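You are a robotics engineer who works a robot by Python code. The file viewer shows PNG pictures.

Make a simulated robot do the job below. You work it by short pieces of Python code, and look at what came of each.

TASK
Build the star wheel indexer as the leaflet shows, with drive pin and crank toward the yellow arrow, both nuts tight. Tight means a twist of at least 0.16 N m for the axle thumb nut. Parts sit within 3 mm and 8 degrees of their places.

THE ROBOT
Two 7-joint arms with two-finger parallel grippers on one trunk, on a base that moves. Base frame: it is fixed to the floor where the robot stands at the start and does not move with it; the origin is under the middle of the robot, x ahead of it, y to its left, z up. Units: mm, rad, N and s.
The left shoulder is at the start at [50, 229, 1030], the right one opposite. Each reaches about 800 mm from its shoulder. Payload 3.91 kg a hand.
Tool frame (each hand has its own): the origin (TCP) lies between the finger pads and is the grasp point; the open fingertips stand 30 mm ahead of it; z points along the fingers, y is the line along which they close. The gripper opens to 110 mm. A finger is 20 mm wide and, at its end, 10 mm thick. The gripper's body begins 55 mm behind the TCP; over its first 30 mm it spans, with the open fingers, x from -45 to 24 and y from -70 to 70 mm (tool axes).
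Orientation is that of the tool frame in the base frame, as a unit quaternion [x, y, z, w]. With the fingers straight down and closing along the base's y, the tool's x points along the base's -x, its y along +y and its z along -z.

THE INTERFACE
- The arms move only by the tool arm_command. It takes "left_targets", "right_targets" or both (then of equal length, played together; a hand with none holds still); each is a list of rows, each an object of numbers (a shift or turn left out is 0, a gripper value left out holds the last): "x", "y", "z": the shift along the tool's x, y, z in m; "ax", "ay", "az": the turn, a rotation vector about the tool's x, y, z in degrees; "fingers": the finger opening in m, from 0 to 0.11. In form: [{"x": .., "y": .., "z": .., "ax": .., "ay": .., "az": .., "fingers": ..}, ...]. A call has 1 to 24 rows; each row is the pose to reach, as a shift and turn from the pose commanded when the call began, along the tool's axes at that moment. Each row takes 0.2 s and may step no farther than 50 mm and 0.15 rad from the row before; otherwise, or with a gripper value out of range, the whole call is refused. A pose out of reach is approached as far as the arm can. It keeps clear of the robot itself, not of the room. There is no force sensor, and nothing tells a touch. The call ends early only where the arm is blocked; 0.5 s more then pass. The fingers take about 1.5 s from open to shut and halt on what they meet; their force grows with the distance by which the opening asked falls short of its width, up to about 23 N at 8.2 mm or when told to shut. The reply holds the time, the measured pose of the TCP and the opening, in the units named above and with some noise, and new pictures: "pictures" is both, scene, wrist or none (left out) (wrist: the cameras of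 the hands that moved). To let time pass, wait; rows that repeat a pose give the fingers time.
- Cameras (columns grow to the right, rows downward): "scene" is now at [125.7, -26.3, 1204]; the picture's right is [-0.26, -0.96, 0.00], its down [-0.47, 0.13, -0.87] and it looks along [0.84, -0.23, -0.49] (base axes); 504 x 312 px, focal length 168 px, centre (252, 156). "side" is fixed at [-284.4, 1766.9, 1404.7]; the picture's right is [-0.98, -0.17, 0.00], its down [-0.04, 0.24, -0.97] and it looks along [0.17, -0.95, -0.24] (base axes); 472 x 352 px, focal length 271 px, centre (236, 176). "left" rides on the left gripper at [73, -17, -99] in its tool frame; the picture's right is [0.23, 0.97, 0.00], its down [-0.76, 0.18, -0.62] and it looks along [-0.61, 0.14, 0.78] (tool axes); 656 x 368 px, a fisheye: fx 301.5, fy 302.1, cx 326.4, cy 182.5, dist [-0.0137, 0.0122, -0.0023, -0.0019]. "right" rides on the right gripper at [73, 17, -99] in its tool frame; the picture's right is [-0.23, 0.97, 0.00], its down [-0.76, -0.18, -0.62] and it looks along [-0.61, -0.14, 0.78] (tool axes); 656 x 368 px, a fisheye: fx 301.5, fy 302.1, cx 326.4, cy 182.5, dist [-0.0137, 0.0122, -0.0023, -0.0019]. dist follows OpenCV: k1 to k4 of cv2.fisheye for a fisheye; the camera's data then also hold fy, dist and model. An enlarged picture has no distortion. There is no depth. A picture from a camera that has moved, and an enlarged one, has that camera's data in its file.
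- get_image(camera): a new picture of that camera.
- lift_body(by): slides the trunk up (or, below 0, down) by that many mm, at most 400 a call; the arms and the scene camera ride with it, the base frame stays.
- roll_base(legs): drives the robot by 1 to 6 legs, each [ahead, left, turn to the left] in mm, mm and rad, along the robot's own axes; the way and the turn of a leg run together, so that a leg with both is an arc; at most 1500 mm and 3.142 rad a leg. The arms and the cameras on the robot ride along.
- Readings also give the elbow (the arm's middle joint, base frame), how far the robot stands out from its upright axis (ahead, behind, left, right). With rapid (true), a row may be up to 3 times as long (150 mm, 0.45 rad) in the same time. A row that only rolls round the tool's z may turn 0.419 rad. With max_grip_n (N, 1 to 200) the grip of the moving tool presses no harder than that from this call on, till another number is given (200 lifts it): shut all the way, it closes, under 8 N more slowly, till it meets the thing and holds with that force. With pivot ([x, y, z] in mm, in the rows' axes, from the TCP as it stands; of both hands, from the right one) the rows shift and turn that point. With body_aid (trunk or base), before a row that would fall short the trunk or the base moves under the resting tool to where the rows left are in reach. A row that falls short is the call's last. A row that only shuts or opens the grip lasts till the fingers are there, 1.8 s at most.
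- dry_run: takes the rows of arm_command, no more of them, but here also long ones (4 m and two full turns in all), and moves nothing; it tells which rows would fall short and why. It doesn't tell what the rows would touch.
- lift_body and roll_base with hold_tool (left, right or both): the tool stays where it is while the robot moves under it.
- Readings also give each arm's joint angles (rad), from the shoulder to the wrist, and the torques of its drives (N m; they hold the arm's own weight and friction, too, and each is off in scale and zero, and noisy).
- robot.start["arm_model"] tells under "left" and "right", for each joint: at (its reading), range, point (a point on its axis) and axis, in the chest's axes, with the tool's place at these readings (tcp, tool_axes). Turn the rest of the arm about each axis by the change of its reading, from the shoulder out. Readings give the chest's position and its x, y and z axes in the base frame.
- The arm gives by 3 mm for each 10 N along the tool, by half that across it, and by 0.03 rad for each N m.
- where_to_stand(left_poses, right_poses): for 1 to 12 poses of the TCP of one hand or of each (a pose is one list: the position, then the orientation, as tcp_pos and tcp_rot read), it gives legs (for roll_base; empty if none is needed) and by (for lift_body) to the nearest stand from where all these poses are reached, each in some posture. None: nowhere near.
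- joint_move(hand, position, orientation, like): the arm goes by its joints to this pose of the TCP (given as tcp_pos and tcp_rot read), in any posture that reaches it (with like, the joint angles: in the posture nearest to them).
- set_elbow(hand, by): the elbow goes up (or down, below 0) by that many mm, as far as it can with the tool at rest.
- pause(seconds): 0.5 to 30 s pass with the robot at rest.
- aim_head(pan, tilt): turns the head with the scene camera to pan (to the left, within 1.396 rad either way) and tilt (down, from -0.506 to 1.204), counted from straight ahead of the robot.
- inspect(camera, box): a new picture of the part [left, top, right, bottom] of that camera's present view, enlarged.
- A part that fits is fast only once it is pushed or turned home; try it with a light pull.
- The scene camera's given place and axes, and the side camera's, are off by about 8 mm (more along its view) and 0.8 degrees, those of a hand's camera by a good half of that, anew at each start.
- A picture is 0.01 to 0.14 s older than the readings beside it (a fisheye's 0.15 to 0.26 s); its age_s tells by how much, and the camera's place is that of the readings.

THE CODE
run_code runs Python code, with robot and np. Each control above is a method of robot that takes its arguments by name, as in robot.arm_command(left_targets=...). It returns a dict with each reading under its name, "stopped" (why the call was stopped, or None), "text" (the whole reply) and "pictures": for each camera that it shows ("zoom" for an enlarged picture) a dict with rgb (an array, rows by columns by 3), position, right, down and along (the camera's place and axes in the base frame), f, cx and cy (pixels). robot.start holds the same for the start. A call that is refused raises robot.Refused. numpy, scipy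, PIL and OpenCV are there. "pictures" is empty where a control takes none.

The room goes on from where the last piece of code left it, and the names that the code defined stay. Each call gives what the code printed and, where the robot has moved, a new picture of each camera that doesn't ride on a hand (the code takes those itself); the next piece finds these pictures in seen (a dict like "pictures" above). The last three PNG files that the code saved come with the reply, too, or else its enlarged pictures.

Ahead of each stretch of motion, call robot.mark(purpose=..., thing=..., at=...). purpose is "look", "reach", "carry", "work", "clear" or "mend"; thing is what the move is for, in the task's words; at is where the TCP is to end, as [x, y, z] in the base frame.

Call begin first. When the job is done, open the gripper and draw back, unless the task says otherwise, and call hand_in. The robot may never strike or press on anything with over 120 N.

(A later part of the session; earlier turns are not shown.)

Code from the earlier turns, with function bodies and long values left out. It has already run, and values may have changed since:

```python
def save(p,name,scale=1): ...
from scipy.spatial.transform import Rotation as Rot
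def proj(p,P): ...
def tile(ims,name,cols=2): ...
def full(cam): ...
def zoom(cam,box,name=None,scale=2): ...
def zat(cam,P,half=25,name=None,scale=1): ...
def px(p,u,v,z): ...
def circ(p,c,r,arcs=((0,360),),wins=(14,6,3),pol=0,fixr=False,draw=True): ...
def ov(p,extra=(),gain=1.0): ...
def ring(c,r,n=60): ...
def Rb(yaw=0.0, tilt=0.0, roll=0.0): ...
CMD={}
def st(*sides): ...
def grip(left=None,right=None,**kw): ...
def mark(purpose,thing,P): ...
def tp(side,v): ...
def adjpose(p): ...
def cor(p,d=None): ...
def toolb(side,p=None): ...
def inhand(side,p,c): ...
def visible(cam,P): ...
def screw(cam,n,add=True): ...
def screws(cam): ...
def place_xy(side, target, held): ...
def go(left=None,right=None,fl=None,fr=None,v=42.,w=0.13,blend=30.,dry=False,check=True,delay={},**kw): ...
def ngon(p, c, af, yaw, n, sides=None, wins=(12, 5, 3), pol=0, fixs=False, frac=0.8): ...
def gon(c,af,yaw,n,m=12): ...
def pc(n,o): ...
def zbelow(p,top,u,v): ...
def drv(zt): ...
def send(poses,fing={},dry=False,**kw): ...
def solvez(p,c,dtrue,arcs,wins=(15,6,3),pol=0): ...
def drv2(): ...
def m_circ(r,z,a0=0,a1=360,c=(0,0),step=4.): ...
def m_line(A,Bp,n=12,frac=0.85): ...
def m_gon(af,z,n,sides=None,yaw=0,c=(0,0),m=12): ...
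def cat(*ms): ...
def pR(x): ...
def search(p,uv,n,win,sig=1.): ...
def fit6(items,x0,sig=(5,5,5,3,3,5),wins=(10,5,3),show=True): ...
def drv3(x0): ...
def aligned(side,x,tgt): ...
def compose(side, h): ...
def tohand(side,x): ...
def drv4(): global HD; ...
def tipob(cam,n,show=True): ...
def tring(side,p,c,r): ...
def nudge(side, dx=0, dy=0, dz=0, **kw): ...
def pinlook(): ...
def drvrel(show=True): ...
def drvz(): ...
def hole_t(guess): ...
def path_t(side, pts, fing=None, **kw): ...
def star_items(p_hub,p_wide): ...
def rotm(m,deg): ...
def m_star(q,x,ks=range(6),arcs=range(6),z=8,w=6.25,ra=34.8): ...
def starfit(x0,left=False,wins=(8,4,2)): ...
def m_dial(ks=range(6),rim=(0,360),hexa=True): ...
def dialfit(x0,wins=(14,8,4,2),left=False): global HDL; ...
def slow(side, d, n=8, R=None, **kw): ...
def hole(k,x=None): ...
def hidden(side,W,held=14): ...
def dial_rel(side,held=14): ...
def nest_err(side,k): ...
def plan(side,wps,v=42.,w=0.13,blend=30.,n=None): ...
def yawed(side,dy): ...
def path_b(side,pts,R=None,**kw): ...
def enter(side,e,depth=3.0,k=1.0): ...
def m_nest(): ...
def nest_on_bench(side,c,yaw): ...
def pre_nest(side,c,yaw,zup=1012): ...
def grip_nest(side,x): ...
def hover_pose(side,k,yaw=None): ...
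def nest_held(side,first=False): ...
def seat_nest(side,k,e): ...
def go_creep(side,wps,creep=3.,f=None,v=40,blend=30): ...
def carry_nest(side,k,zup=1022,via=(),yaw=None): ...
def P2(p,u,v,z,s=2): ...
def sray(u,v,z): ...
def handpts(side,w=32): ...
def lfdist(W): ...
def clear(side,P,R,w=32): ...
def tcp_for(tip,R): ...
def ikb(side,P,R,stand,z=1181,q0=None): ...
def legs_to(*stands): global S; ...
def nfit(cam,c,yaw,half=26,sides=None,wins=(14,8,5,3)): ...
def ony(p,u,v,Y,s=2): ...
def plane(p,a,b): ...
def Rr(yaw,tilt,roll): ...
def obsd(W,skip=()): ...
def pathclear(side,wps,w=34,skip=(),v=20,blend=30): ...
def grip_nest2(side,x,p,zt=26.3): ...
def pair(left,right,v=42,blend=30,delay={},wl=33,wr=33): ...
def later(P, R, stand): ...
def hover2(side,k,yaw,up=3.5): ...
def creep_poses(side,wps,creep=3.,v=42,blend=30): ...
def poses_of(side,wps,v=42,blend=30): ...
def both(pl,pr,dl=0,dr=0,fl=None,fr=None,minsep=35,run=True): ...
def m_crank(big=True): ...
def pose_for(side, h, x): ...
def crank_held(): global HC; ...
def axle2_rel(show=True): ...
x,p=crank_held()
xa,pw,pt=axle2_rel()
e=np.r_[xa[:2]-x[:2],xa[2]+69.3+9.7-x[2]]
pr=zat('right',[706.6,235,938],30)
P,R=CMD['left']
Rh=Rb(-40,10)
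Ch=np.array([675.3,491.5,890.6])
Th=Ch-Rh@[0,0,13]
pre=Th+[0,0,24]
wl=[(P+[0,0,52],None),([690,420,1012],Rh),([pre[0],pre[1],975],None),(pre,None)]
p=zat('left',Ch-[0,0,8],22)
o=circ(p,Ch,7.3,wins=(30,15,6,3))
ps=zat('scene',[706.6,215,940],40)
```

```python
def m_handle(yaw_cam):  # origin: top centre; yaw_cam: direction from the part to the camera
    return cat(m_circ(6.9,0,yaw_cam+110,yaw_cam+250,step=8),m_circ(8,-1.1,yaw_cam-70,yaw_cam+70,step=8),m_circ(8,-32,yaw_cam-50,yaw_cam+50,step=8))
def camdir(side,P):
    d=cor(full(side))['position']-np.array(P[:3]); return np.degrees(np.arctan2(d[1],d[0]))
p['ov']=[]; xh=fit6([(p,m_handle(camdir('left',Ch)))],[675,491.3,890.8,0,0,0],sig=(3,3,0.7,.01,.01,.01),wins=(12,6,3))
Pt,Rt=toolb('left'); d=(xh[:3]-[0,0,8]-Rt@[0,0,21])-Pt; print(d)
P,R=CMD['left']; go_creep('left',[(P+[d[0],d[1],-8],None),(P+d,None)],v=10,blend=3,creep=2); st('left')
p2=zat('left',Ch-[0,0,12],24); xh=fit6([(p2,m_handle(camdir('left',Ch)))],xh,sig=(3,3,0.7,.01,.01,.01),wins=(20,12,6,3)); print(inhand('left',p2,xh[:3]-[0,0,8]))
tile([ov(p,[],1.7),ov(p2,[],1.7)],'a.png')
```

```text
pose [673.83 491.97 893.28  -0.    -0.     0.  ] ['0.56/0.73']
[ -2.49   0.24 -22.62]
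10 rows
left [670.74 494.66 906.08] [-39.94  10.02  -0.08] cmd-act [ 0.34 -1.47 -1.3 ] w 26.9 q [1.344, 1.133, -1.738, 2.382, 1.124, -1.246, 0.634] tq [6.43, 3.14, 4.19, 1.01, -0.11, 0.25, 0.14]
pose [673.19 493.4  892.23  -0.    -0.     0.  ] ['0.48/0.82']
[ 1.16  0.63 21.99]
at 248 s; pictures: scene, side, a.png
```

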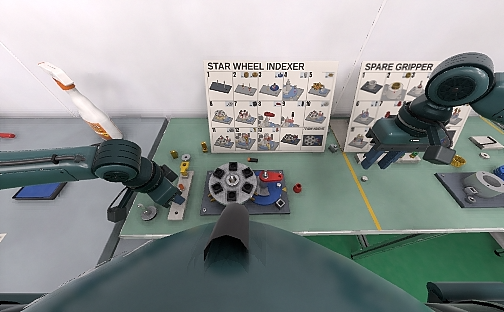

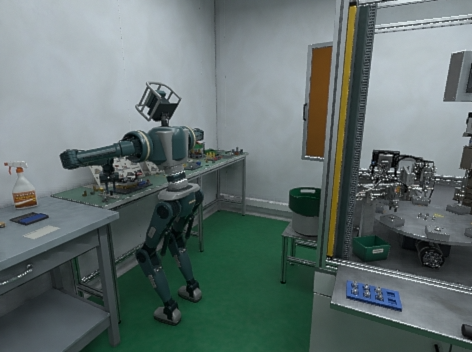

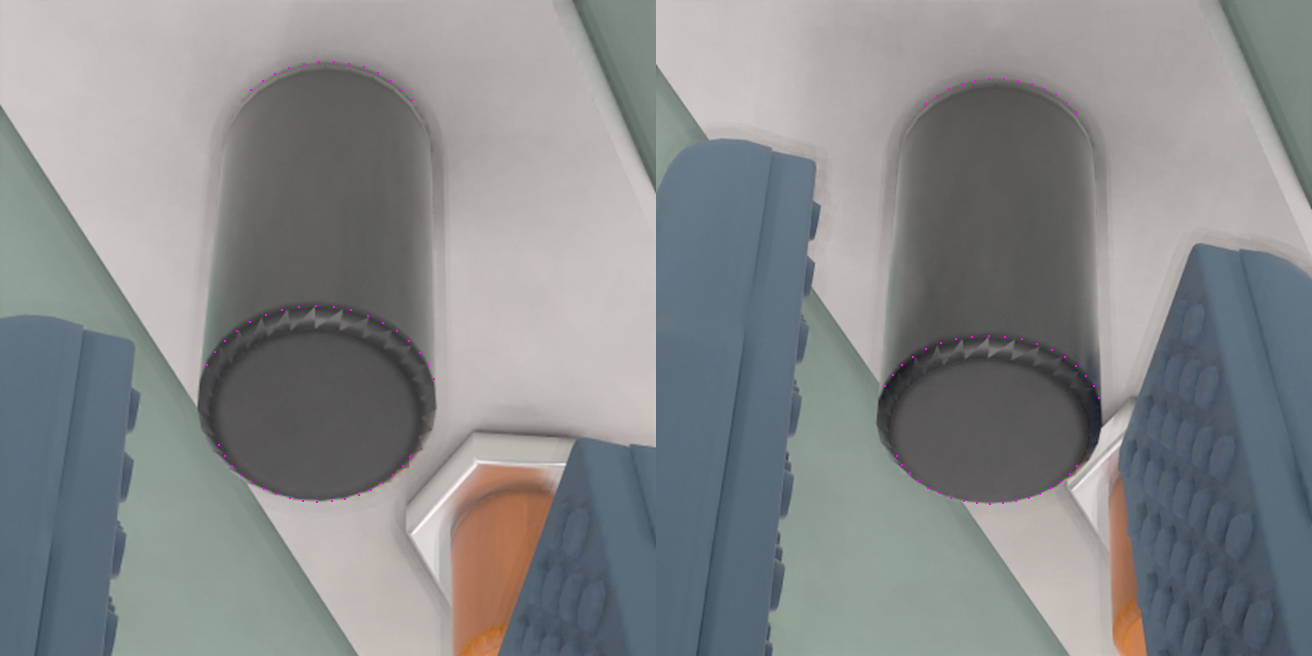

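```python
grip(left=0); st('left')
p2=zat('left',Ch-[0,0,12],24); 
P,R=CMD['left']; Pt,Rt=toolb('left'); HH=tohand('left',[*(Pt+Rt@[-0.2,0,23])[:2],890.6,0,0,0]); print(HH[0])
Th,Rh=pose_for('left',HH,[706.4,201.4,941.4+32+10+8,0,0,0]); print(Th)
wl=[(P+[0,0,30],None),([680,470,1030],None),([Th[0],Th[1]+20,1035],None),([Th[0],Th[1],1025],None),(Th,None)]
ps=[(P+[0,0,k],R) for k in (1.5,6,15)]; CMD0=CMD['left']; CMD['left']=ps[-1]; rest=creep_poses('left',wl,v=42,blend=20); CMD['left']=CMD0
mark('carry','handle',Th); both(ps+rest,[CMD['right']]); st('left')
p=zat('left',tp('left',[4,0,40]),30); pr=zat('right',[706.4,201.4,960],32); psn=zat('scene',[706.4,201.4,955],25)
tile([ov(p2,[],1.7),ov(p,[],1.7),ov(pr,[],1.5),psn],'a.png')
```

```text
left [670.72 494.75 905.98] [-39.94  10.03  -0.08] cmd-act [ 0.37 -1.57 -1.2 ] w 15.0 q [1.342, 1.133, -1.738, 2.382, 1.124, -1.246, 0.632] tq [7.03, 2.81, 4.07, 1.29, -0.05, 0.12, 0.19]
[-1.46 -0.01 15.88]
[ 703.2   204.12 1006.78]
rows 21 hand-hand 80
left [ 702.14  205.39 1007.33] [-39.84  10.04  -0.04] cmd-act [ 1.06 -1.27 -0.55] w 15.0 q [1.634, 0.08, -1.6, 1.822, 1.471, -1.445, 1.07] tq [11.01, 1.42, 6.18, -0.71, -0.18, 0.07, 0.18]
at 253 s; pictures: scene, side, a.png
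```

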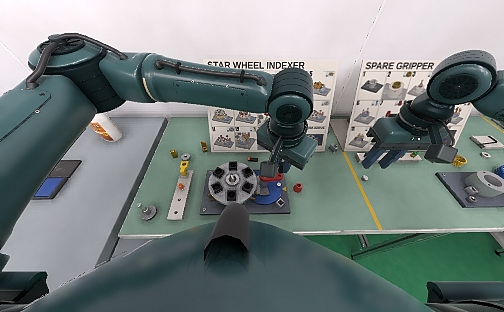

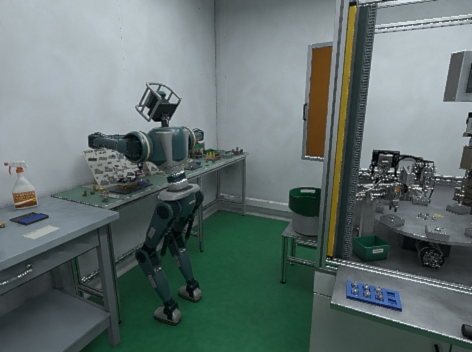

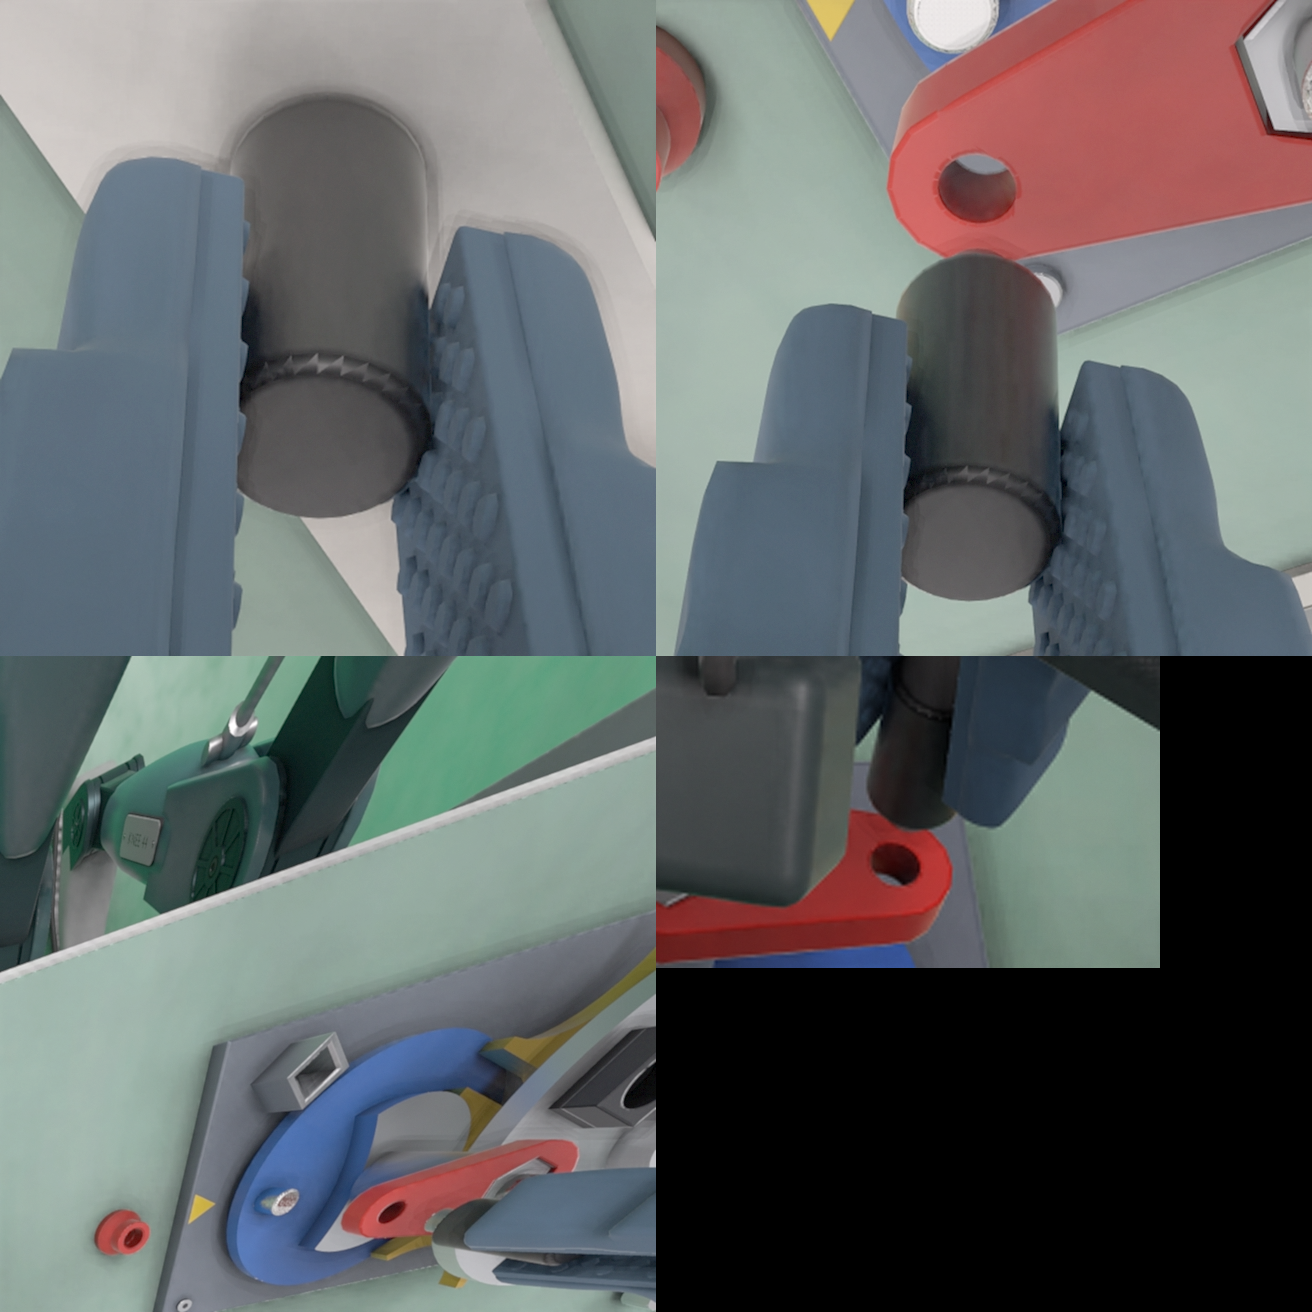

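```python
def zbox(cam,P,half):
    p=full(cam); q=cor(p); t=(np.array(P)-q['position'])@np.c_[q['right'],q['down'],q['along']]; 
    if cam=='scene': return zat(cam,P,half)
    r=np.hypot(t[0],t[1]); th=np.arctan2(r,t[2]); k=[-0.0137,0.0122,-0.0023,-0.0019]; td=th*(1+k[0]*th**2+k[1]*th**4+k[2]*th**6+k[3]*th**8)
    u=326.4+301.5*td*t[0]/r; v=182.5+302.1*td*t[1]/r; h=half/np.linalg.norm(t)*302
    h=max(h,8); return zoom(cam,[round(max(0,u-h)),round(max(0,v-h)),round(min(656,u+h)),round(min(368,v+h))])
pr=zbox('right',[706.4,201.4,955],26)
pk=zat('left',[706.6,222,941],42)
mk=cat(m_gon(18.8,0,6,sides=(0,1,5),m=8),m_circ(4.27,0,c=(40,0),step=12),m_circ(9.92,0,-75,20,c=(40,0),step=8),m_line([2.4,-15.7,0],[41.5,-9.8,0]),m_line([2.4,15.7,0],[30,11.55,0]))
XK=fit6([(pk,mk)],[706.6,241.4,941.3,0,0,-90.3],sig=(3,3,3,4,4,3),wins=(14,8,4,2))
print('hole',XK[:3]+pR(XK)@[40,0,0])
pl=zat('left',tp('left',[5,0,45]),16)
tile([ov(pk),ov(pr,[],1.5),ov(pl,[],1.5)],'a.png')
```

```text
pose [ 698.86  243.75  950.29  -21.45   10.68 -103.03] ['0.52/0.48']
hole [691.34 207.78 966.08]
at 253 s; pictures: a.png
```

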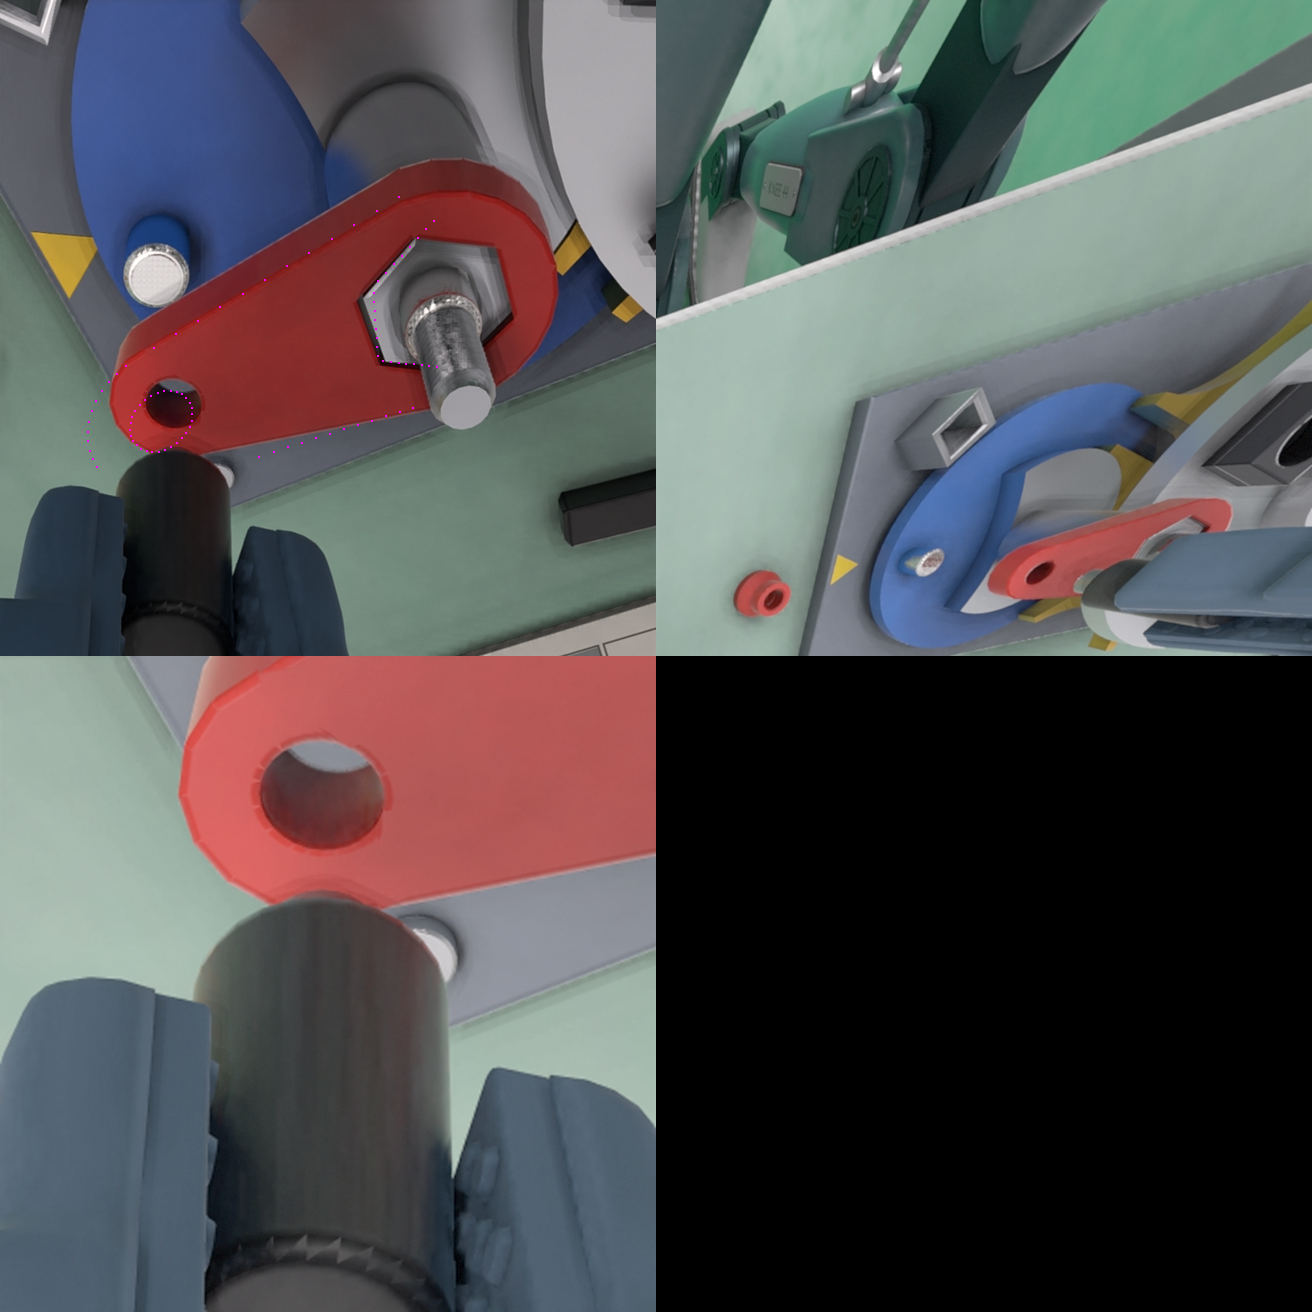

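```python
fr=full('right'); print(proj(cor(fr),[706.4,201.4,955]), pr['f'])
for z in (941.3,939,938): print(z,px(pk,174,402,z))
print(px(pk,437,303,941.3),px(pk,465,406,967.8))
pk['ov']=[]; o=circ(pk,px(pk,174,402,939),4.27,wins=(5,3)); pc('hole',o)
save(fr,'a.png',2)
```

```text
[[612.9   71.99]] 373.0
941.3 [702.71 203.66 941.3 ]
939 [703.93 203.03 939.  ]
938 [704.46 202.75 938.  ]
[704.62 243.04 941.3 ] [704.47 242.78 967.8 ]
hole [704.22 202.81 939.  ] d=8.40  mad=0.06 inl=0.96
at 253 s; pictures: a.png
```

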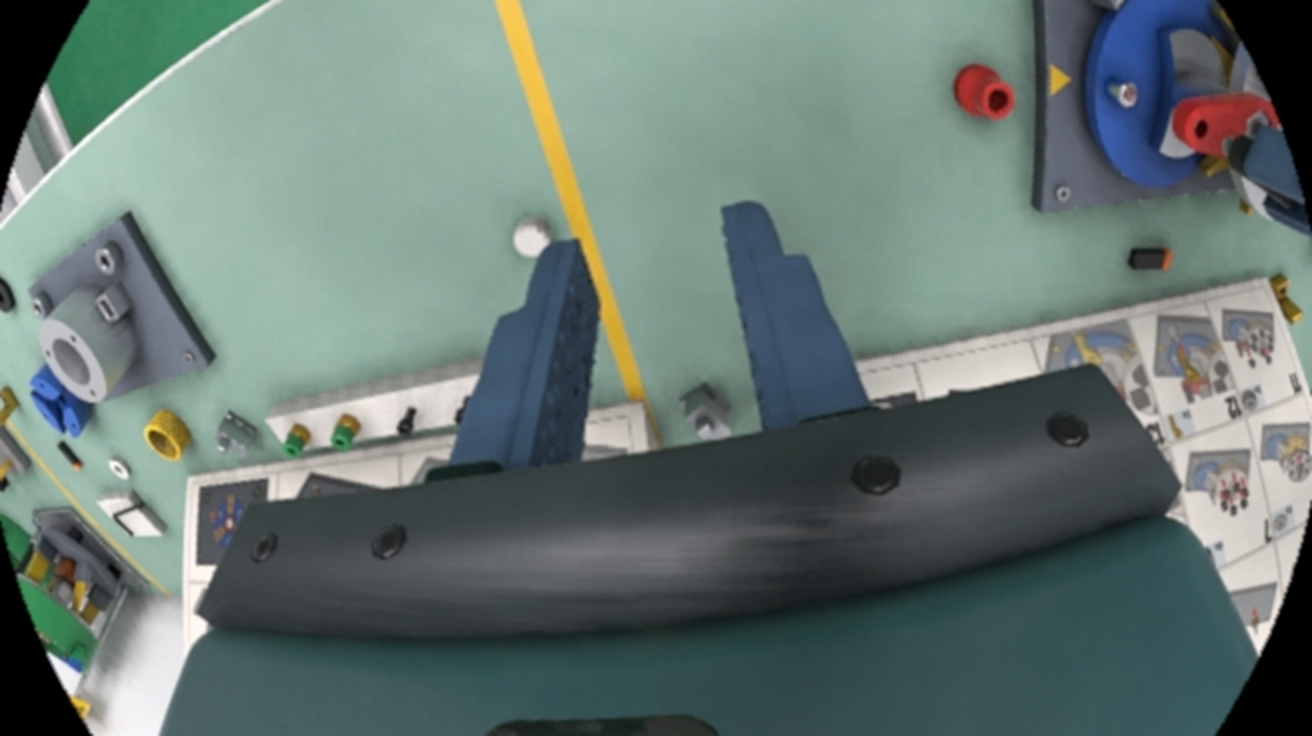

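```python
pr=zoom('right',[592,56,622,86]); print(pr['f'])
pw=zat('left',[700,225,900],62); 
m=m_circ(55.8,8,-110,10,step=3)
ot=circ(pk,px(pk,465,406,967.8),2.95,wins=(8,4,2),draw=False); pc('tip',ot)
xa=fit6([(pw,m),(pk,m_circ(2.96,95.6,step=8))],[*ot['c'][:2],872.2,0,0,-90.4],sig=(3,3,3,.15,.15,.01),wins=(14,8,3,2))
XK=fit6([(pk,mk)],[xa[0],xa[1],xa[2]+69,2.5,0,-90.5],sig=(1,1,1,3,3,2),wins=(6,4,3,2))
print('hole',XK[:3]+pR(XK)@[40,0,0])
tile([ov(pk),ov(pr,[],1.5),ov(pw)],'a.png')
```

```text
1642.4
tip [704.78 242.78 967.8 ] d=5.95  mad=0.01 inl=0.97
pose [704.23 243.4  873.     0.36   0.01 -90.4 ] ['0.14/0.68', '0.08/1.00']
pose [703.44 243.63 944.54   3.89   1.86 -90.96] ['0.30/0.93']
hole [702.73 203.73 941.85]
at 253 s; pictures: a.png
```

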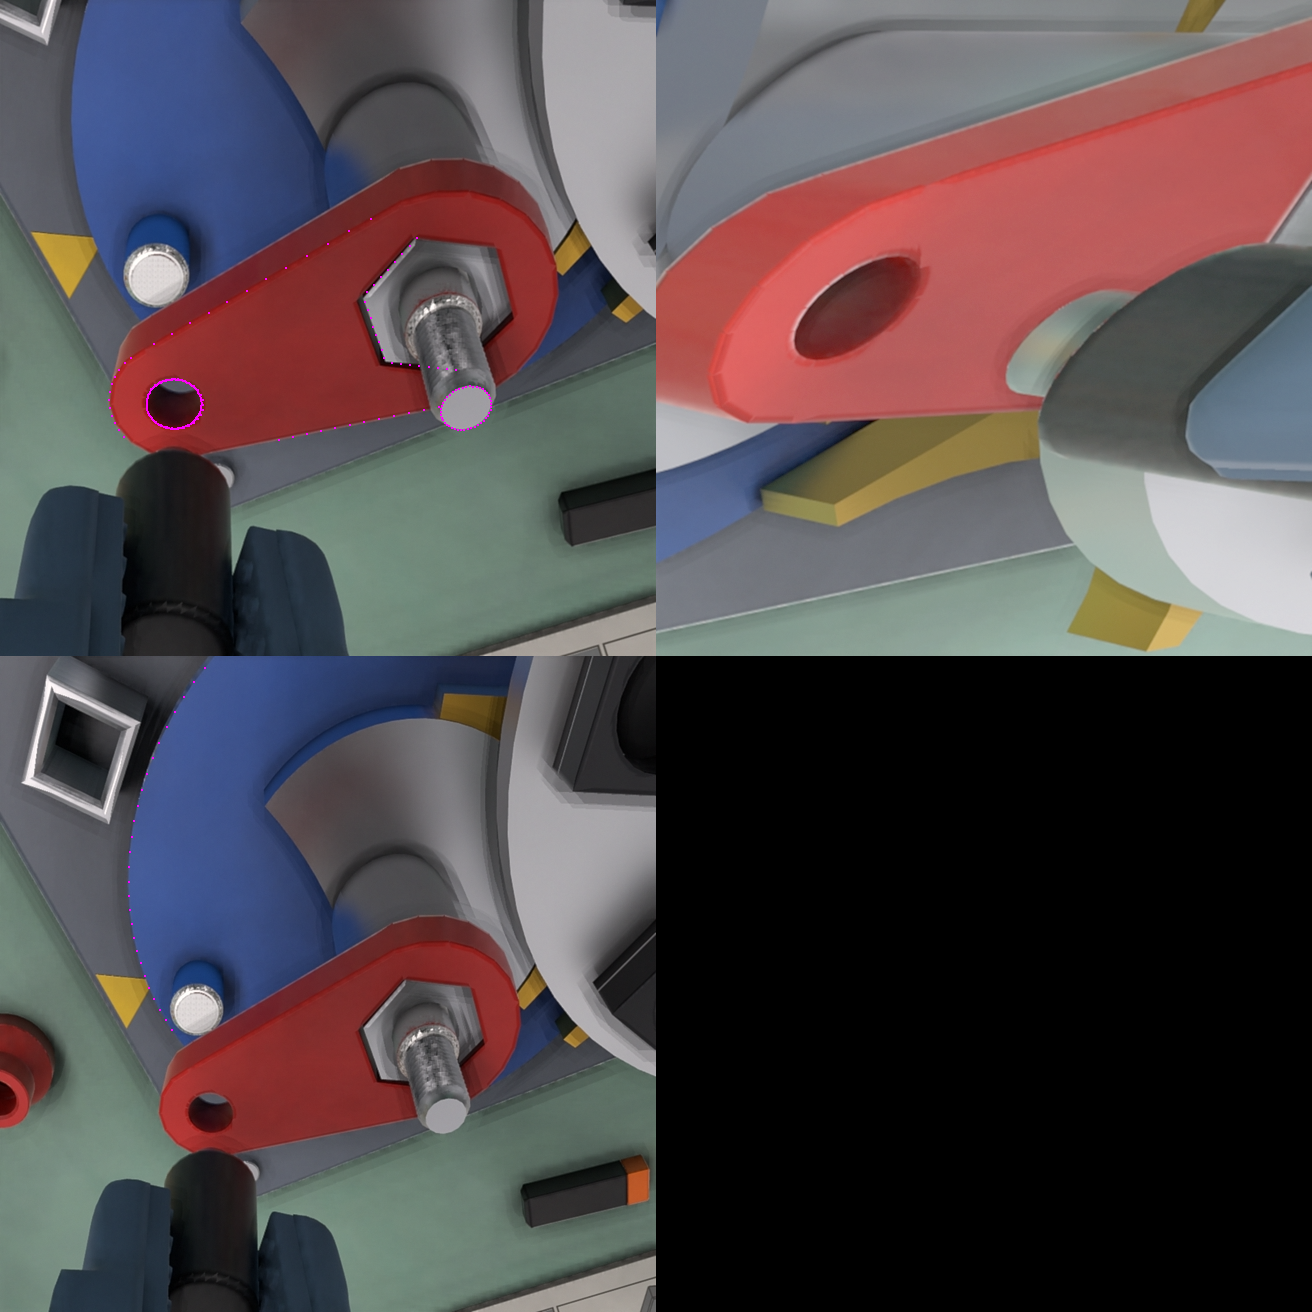

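```python
def rel2(obs,zref):
    # obs: list of (p, ref point on plane zref as seen in p, moving point as seen in p); returns moving - ref
    A=[];b=[]
    for p,h,c in obs:
        o=cor(p)['position']; k=(c-o)[:2]/(c-o)[2]
        for j in(0,1): r=np.zeros(3); r[j]=1; r[2]=-k[j]; A.append(r); b.append(c[j]+k[j]*(zref-c[2])-h[j])
    A=np.array(A);b=np.array(b); d=np.linalg.lstsq(A,b,rcond=None)[0]; return d,np.round(A@d-b,2)
def tcirc(p,c,r,rx,ry,arc=(0,360),wins=(8,4,2),step=6):
    x=fit6([(p,m_circ(r,0,*arc,step=step))],[*c,rx,ry,0],sig=(5,5,1e-3,1e-3,1e-3,1e-3),wins=wins); return x[:3]
pl=zat('left',[704,203,950],16); zr=940.5
hl=tcirc(pl,px(pk,174,402,zr),4.27,3.9,0); hr=tcirc(pr,px(pr,201,308,zr),4.27,3.9,0,wins=(12,6,3))
al=camdir('left',hl); ar=camdir('right',hl); print(al,ar)
zb=959.5; bl0=tp('left',HH[0])-[0,0,32]; print(bl0)
bl=tcirc(pl,bl0,8,0,0,(al-75,al+75),wins=(30,15,8,3))
br0=px(pr,500,385,zb); br=tcirc(pr,br0,8,0,0,(ar-70,ar+70),wins=(30,15,8,3))
print(rel2([(pl,hl,bl),(pr,hr,br)],zr))
tile([ov(pl,[],1.4),ov(pr,[],1.4)],'a.png')
```

```text
pose [703.42 203.25 940.5    3.9    0.    -0.  ] ['0.29/0.95']
pose [705.75 200.13 940.5    3.9    0.    -0.  ] ['0.38/1.00']
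152.55632338270863 -107.9691618328449
[705.35 202.68 959.95]
pose [706.52 202.12 959.95  -0.    -0.     0.  ] ['0.31/0.96']
pose [708.34 206.16 959.5   -0.     0.     0.  ] ['0.17/0.96']
(array([ 0.58,  0.16, 23.42]), array([-0., -0.,  0.,  0.]))
at 253 s; pictures: a.png
```

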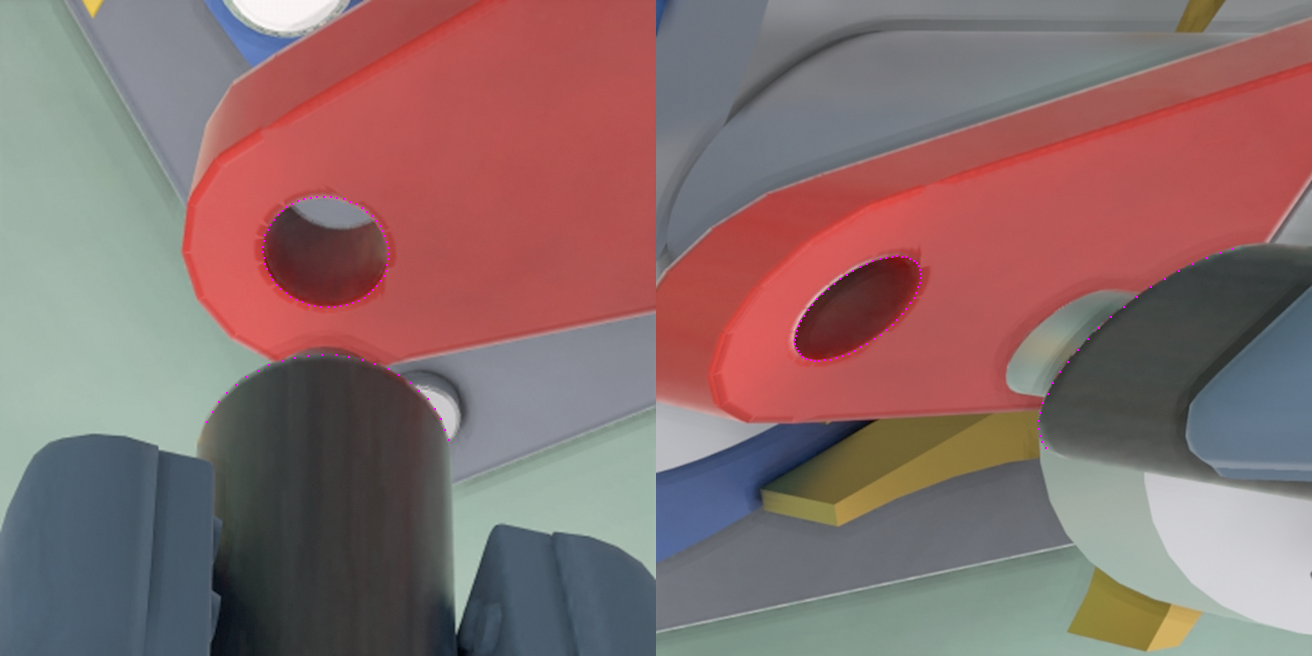

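```python
def handle_err(zb,rx=0,guess=None):
    global hl,hr
    pl=zat('left',hl+[0,0,7],16); pr=zoom('right',[590,54,620,84])
    return pl,pr
pl['ov']=[];pr['ov']=[]
def slide(p,c,z): o=cor(p)['position']; return o+(c-o)*(z-o[2])/(c[2]-o[2])
bl=tcirc(pl,slide(pl,bl,964),8,0,0,(al-75,al+75),wins=(8,3)); br=tcirc(pr,slide(pr,br,964),8,0,0,(ar-70,ar+70),wins=(8,3))
d,res=rel2([(pl,hl,bl),(pr,hr,br)],zr); print(d,res)
tr_=tcirc(pr,br-[0,0,9.5],4.0,0,0,(ar-70,ar+70),wins=(25,10,3)); o=cor(pr)['position']; k=(tr_-o)[:2]/(tr_-o)[2]; dz=((br-tr_)[:2]@k)/(k@k); L=br[2]-(tr_[2]+dz); print('peg length',L,'lateral',(tr_[:2]+k*dz-br[:2]))
tile([ov(pl,[],1.4),ov(pr,[],1.4)],'a.png')
```

```text
pose [704.19 203.24 964.    -0.    -0.     0.  ] ['0.56/0.60']
pose [706.39 200.43 964.     0.    -0.     0.  ] ['0.33/0.92']
[ 0.6   0.05 23.69] [-0.04 -0.    0.04  0.  ]
pose [708.62 202.04 954.5   -0.     0.     0.  ] ['1.36/0.12']
peg length 7.818526017890463 lateral [ 1.48 -0.52]
at 253 s; pictures: a.png
```

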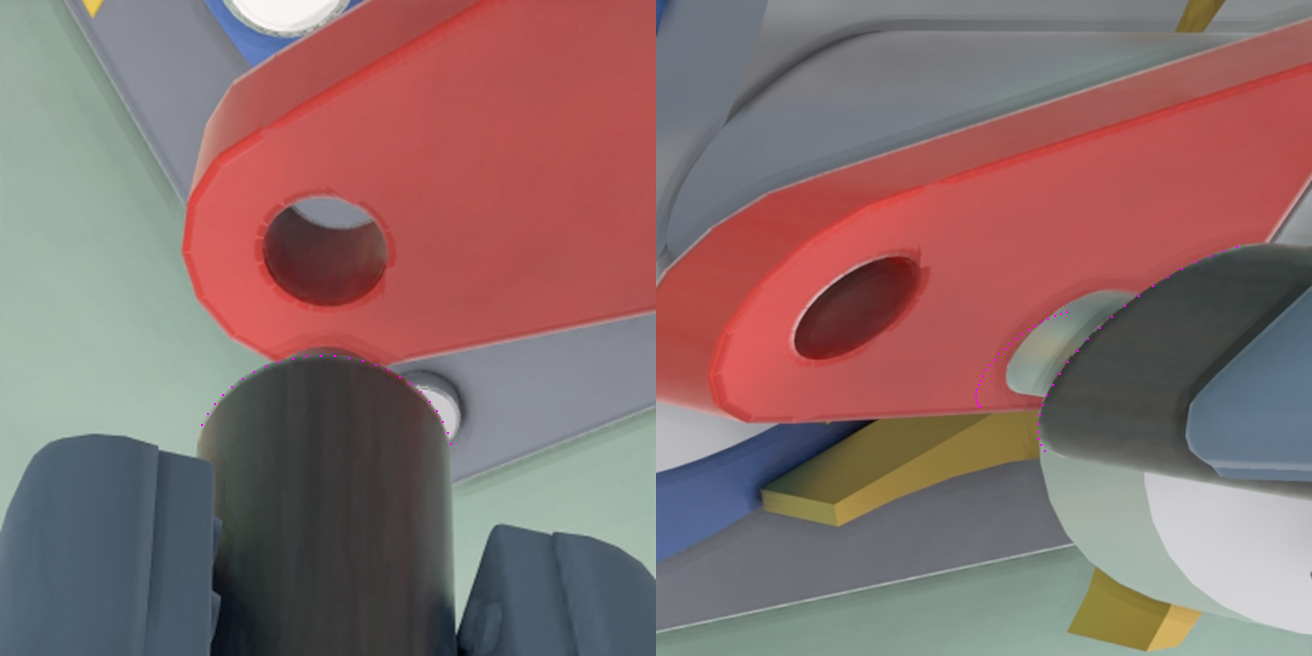

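```python
pl['ov']=[];pr['ov']=[]
for z in (961,963.5):
    o1=circ(pl,slide(pl,bl,z),8,arcs=((al-80,al+80),),wins=(6,3),draw=False); o2=circ(pr,slide(pr,br,z),8,arcs=((ar-80,ar+80),),wins=(6,3),draw=False)
    print(z,o1['c'],2*o1['r'],o1['inl'],o2['c'],2*o2['r'],o2['inl'],rel2([(pl,hl,o1['c']),(pr,hr,o2['c'])],zr))
o3=circ(pr,px(pr,415,343,955),4,arcs=((ar-80,ar+80),),wins=(8,5,3)); pc('peg R',o3)
o4=circ(pl,px(pl,325,404,955),4,arcs=((al-35,al+35),),wins=(4,2),fixr=True); pc('peg L',o4)
print(rel2([(pl,hl,o4['c']),(pr,hr,o3['c'])],zr))
tile([ov(pl,[],1.4),ov(pr,[],1.4)],'a.png')
```

```text
961 [705.86 202.45 961.  ] 15.853017738285132 0.9629629629629629 [707.62 204.15 961.  ] 15.785302572856084 0.9444444444444444 (array([ 0.56,  0.15, 23.41]), array([-0.02, -0.  ,  0.02,  0.  ]))
963.5 [704.26 203.27 963.5 ] 15.54032827207779 0.9444444444444444 [706.51 200.86 963.5 ] 15.623263679342593 0.9259259259259259 (array([ 0.57,  0.16, 23.43]), array([-0., -0.,  0.,  0.]))
peg R [707.24 203.03 955.  ] d=8.00  mad=0.01 inl=1.00
peg L [705.33 202.68 955.  ] d=8.00  mad=0.01 inl=1.00
(array([ 0.56,  0.11, 16.7 ]), array([-0.02, -0.  ,  0.02,  0.  ]))
at 253 s; pictures: a.png
```

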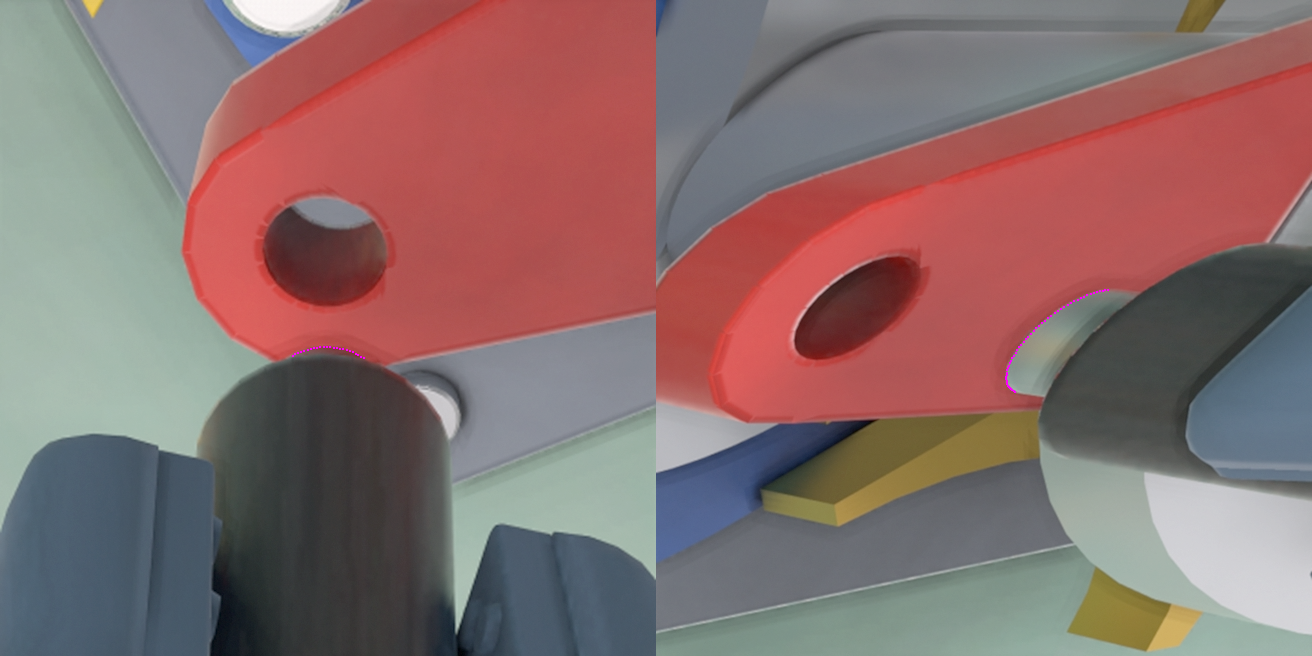

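```python
def about(side,pivot_act,Rd,shift,n=8):
    # turn by Rd about a point (given in measured coordinates) and shift it
    Pt,Rt=toolb(side); P,R=CMD[side]; r=Pt-np.array(pivot_act); return slow(side,np.array(shift)+Rd@r-r,n,R=Rd@R)
peg=hl+[0.56,0.11,16.7]; PEG=inhand('left',pl,peg); print(PEG)
about('left',peg,Rot.from_euler('x',3.2,degrees=True).as_matrix(),[-0.56,-0.3,-13.7],8); st('left')
pl=zat('left',[704,203,943],14); pr=zoom('right',[590,52,620,82])
tile([ov(pl,[ring(hl,4.27,20),ring(tp('left',PEG),4,20)],1.4),ov(pr,[ring(hr,4.27,20)],1.4)],'a.png')
```

```text
[ 6.07 -0.34 49.84]
left [702.6  202.27 994.07] [-40.37   8.13   2.28] cmd-act [ 0.04 -1.25 -0.95] w 15.0 q [1.627, 0.038, -1.644, 1.78, 1.468, -1.456, 1.065] tq [10.68, 1.56, 6.03, -0.68, -0.14, 0.09, 0.22]
at 255 s; pictures: scene, side, a.png
```

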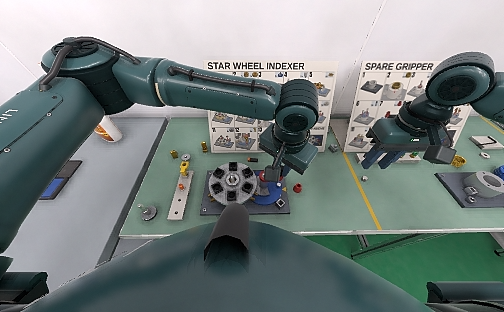

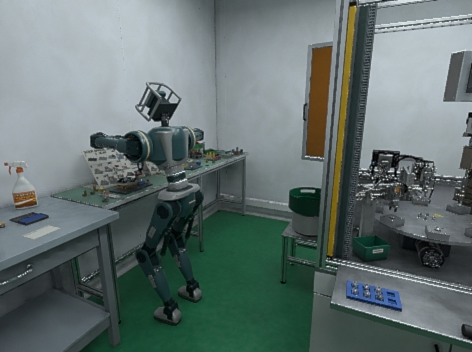

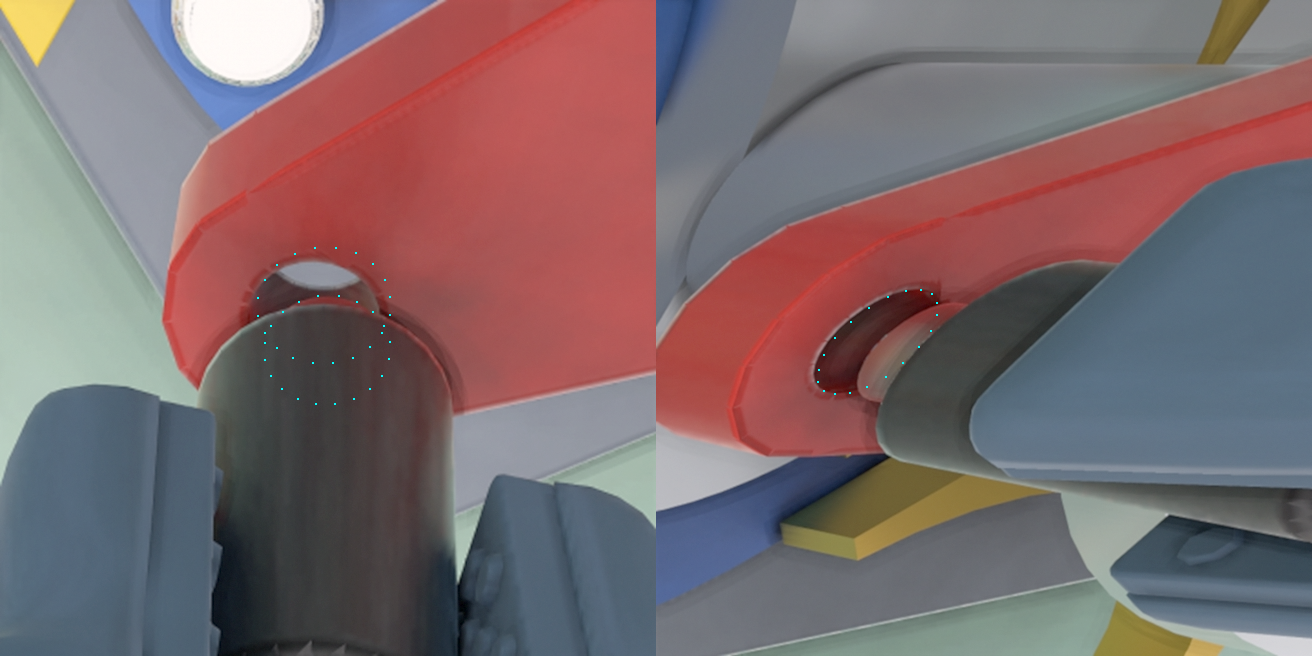

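```python
def peg_err(pl,pr,gl=None,gr=None):
    global hl,hr
    hl=tcirc(pl,hl if gl is None else gl,4.27,3.9,0,(al-85,al+85),wins=(6,3,2)); hr=tcirc(pr,hr,4.27,3.9,0,(ar-85,ar+85),wins=(7,3,2))
    cl=tp('left',PEG); cr=px(pr,*gr,cl[2]) if gr else cl+hr-hl
    cr=tcirc(pr,cr,4,3.2,0,(ar-75,ar+75),wins=(7,4,2))
    return rel2([(pl,hl,cl),(pr,hr,cr)],zr)
print(peg_err(pl,pr,px(pl,314,316,zr),(263,352)))
tile([ov(pl,[ring(tp('left',PEG),4,20)],1.4),ov(pr,[],1.4)],'a.png')
```

```text
pose [704.04 202.27 940.5    3.9   -0.    -0.  ] ['0.16/0.97']
pose [705.75 200.1  940.5    3.9    0.    -0.  ] ['0.21/1.00']
pose [706.21 200.29 943.9    3.2   -0.     0.  ] ['0.19/1.00']
(array([0.57, 0.51, 3.13]), array([-0.01, -0.  ,  0.01,  0.  ]))
at 255 s; pictures: a.png
```

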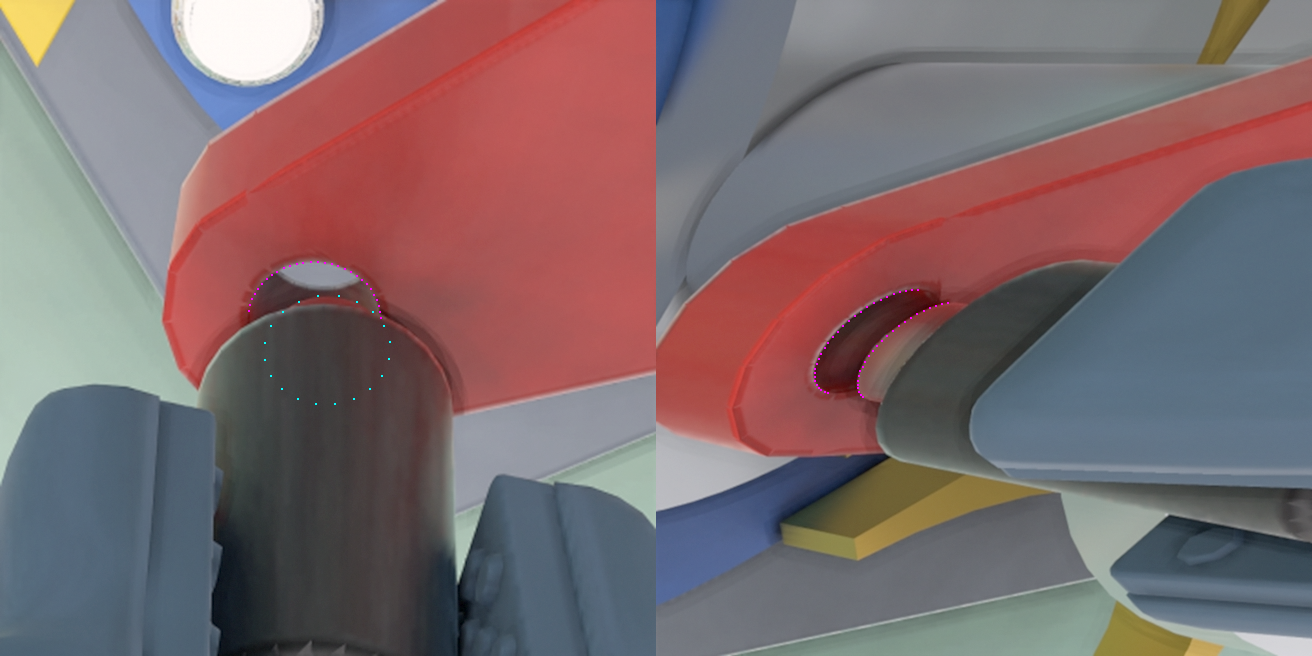

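```python
enter('left',np.array([-0.57,-0.52,-3.13+0.8]),depth=2.8); st('left')
pl=zat('left',[704,203,943],14); pr=zoom('right',[590,52,620,82])
tile([ov(pl,[ring(hl,4.27,20),ring(tp('left',PEG),4,20)],1.4),ov(pr,[ring(hr,4.27,20)],1.4)],'a.png')
```

```text
left [702.01 202.14 989.75] [-40.37   8.08   2.39] cmd-act [ 0.06 -1.64 -1.76] w 15.0 q [1.62, 0.035, -1.653, 1.78, 1.457, -1.45, 1.07] tq [10.94, 0.97, 6.04, -0.62, -0.01, 0.12, 0.16]
at 257 s; pictures: scene, side, a.png
```

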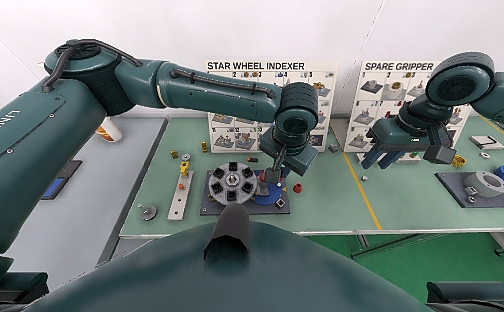

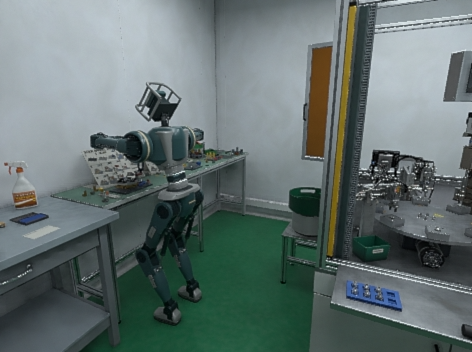

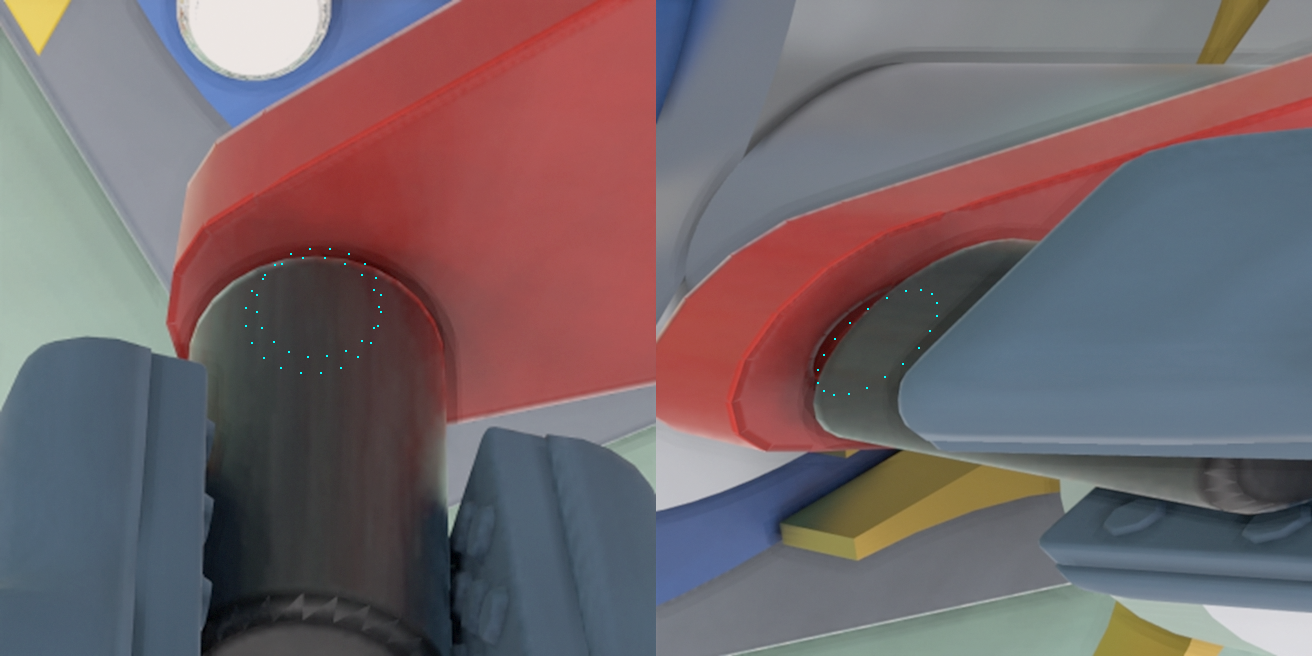

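```python
def shoulder_h(pr,uv):
    o=circ(pr,px(pr,*uv,945),7.8,arcs=((ar-70,ar+70),),wins=(20,8,3),fixr=True); c=o['c']; oo=cor(pr)['position']; k=(c-oo)[:2]/(c-oo)[2]
    dz=((hr-c)[:2]@k)/(k@k); return round(c[2]+dz-zr,2),np.round(c[:2]+k*dz-hr[:2],2),o['inl']
print(shoulder_h(pr,(290,345)))
hgt=shoulder_h(pr,(290,345))[0]
if 3<hgt<5.6:
    mark('work','handle',CMD['left'][0]-[0,0,hgt]); dd=hgt+1.2
    slow('left',[0,dd*0.06,-dd],5); st('left')
    pr2=zoom('right',[590,52,620,82]); print(shoulder_h(pr2,(240,335)))
    pl=zat('left',[704,215,943],30); tile([ov(pr,[],1.4),ov(pr2,[],1.4),pl],'a.png')
else: tile([ov(pr,[],1.4)],'a.png')
```

```text
(np.float64(3.58), array([-0.45,  0.15]), 1.0)
left [701.35 201.11 984.8 ] [-40.41   8.19   2.39] cmd-act [ 0.72 -0.32 -1.59] w 15.0 q [1.613, 0.033, -1.66, 1.784, 1.447, -1.445, 1.075] tq [10.48, 1.26, 5.58, -0.37, 0.11, 0.18, 0.21]
(np.float64(-0.43), array([-0.58,  0.2 ]), 0.9574468085106383)
at 258 s; pictures: scene, side, a.png
```

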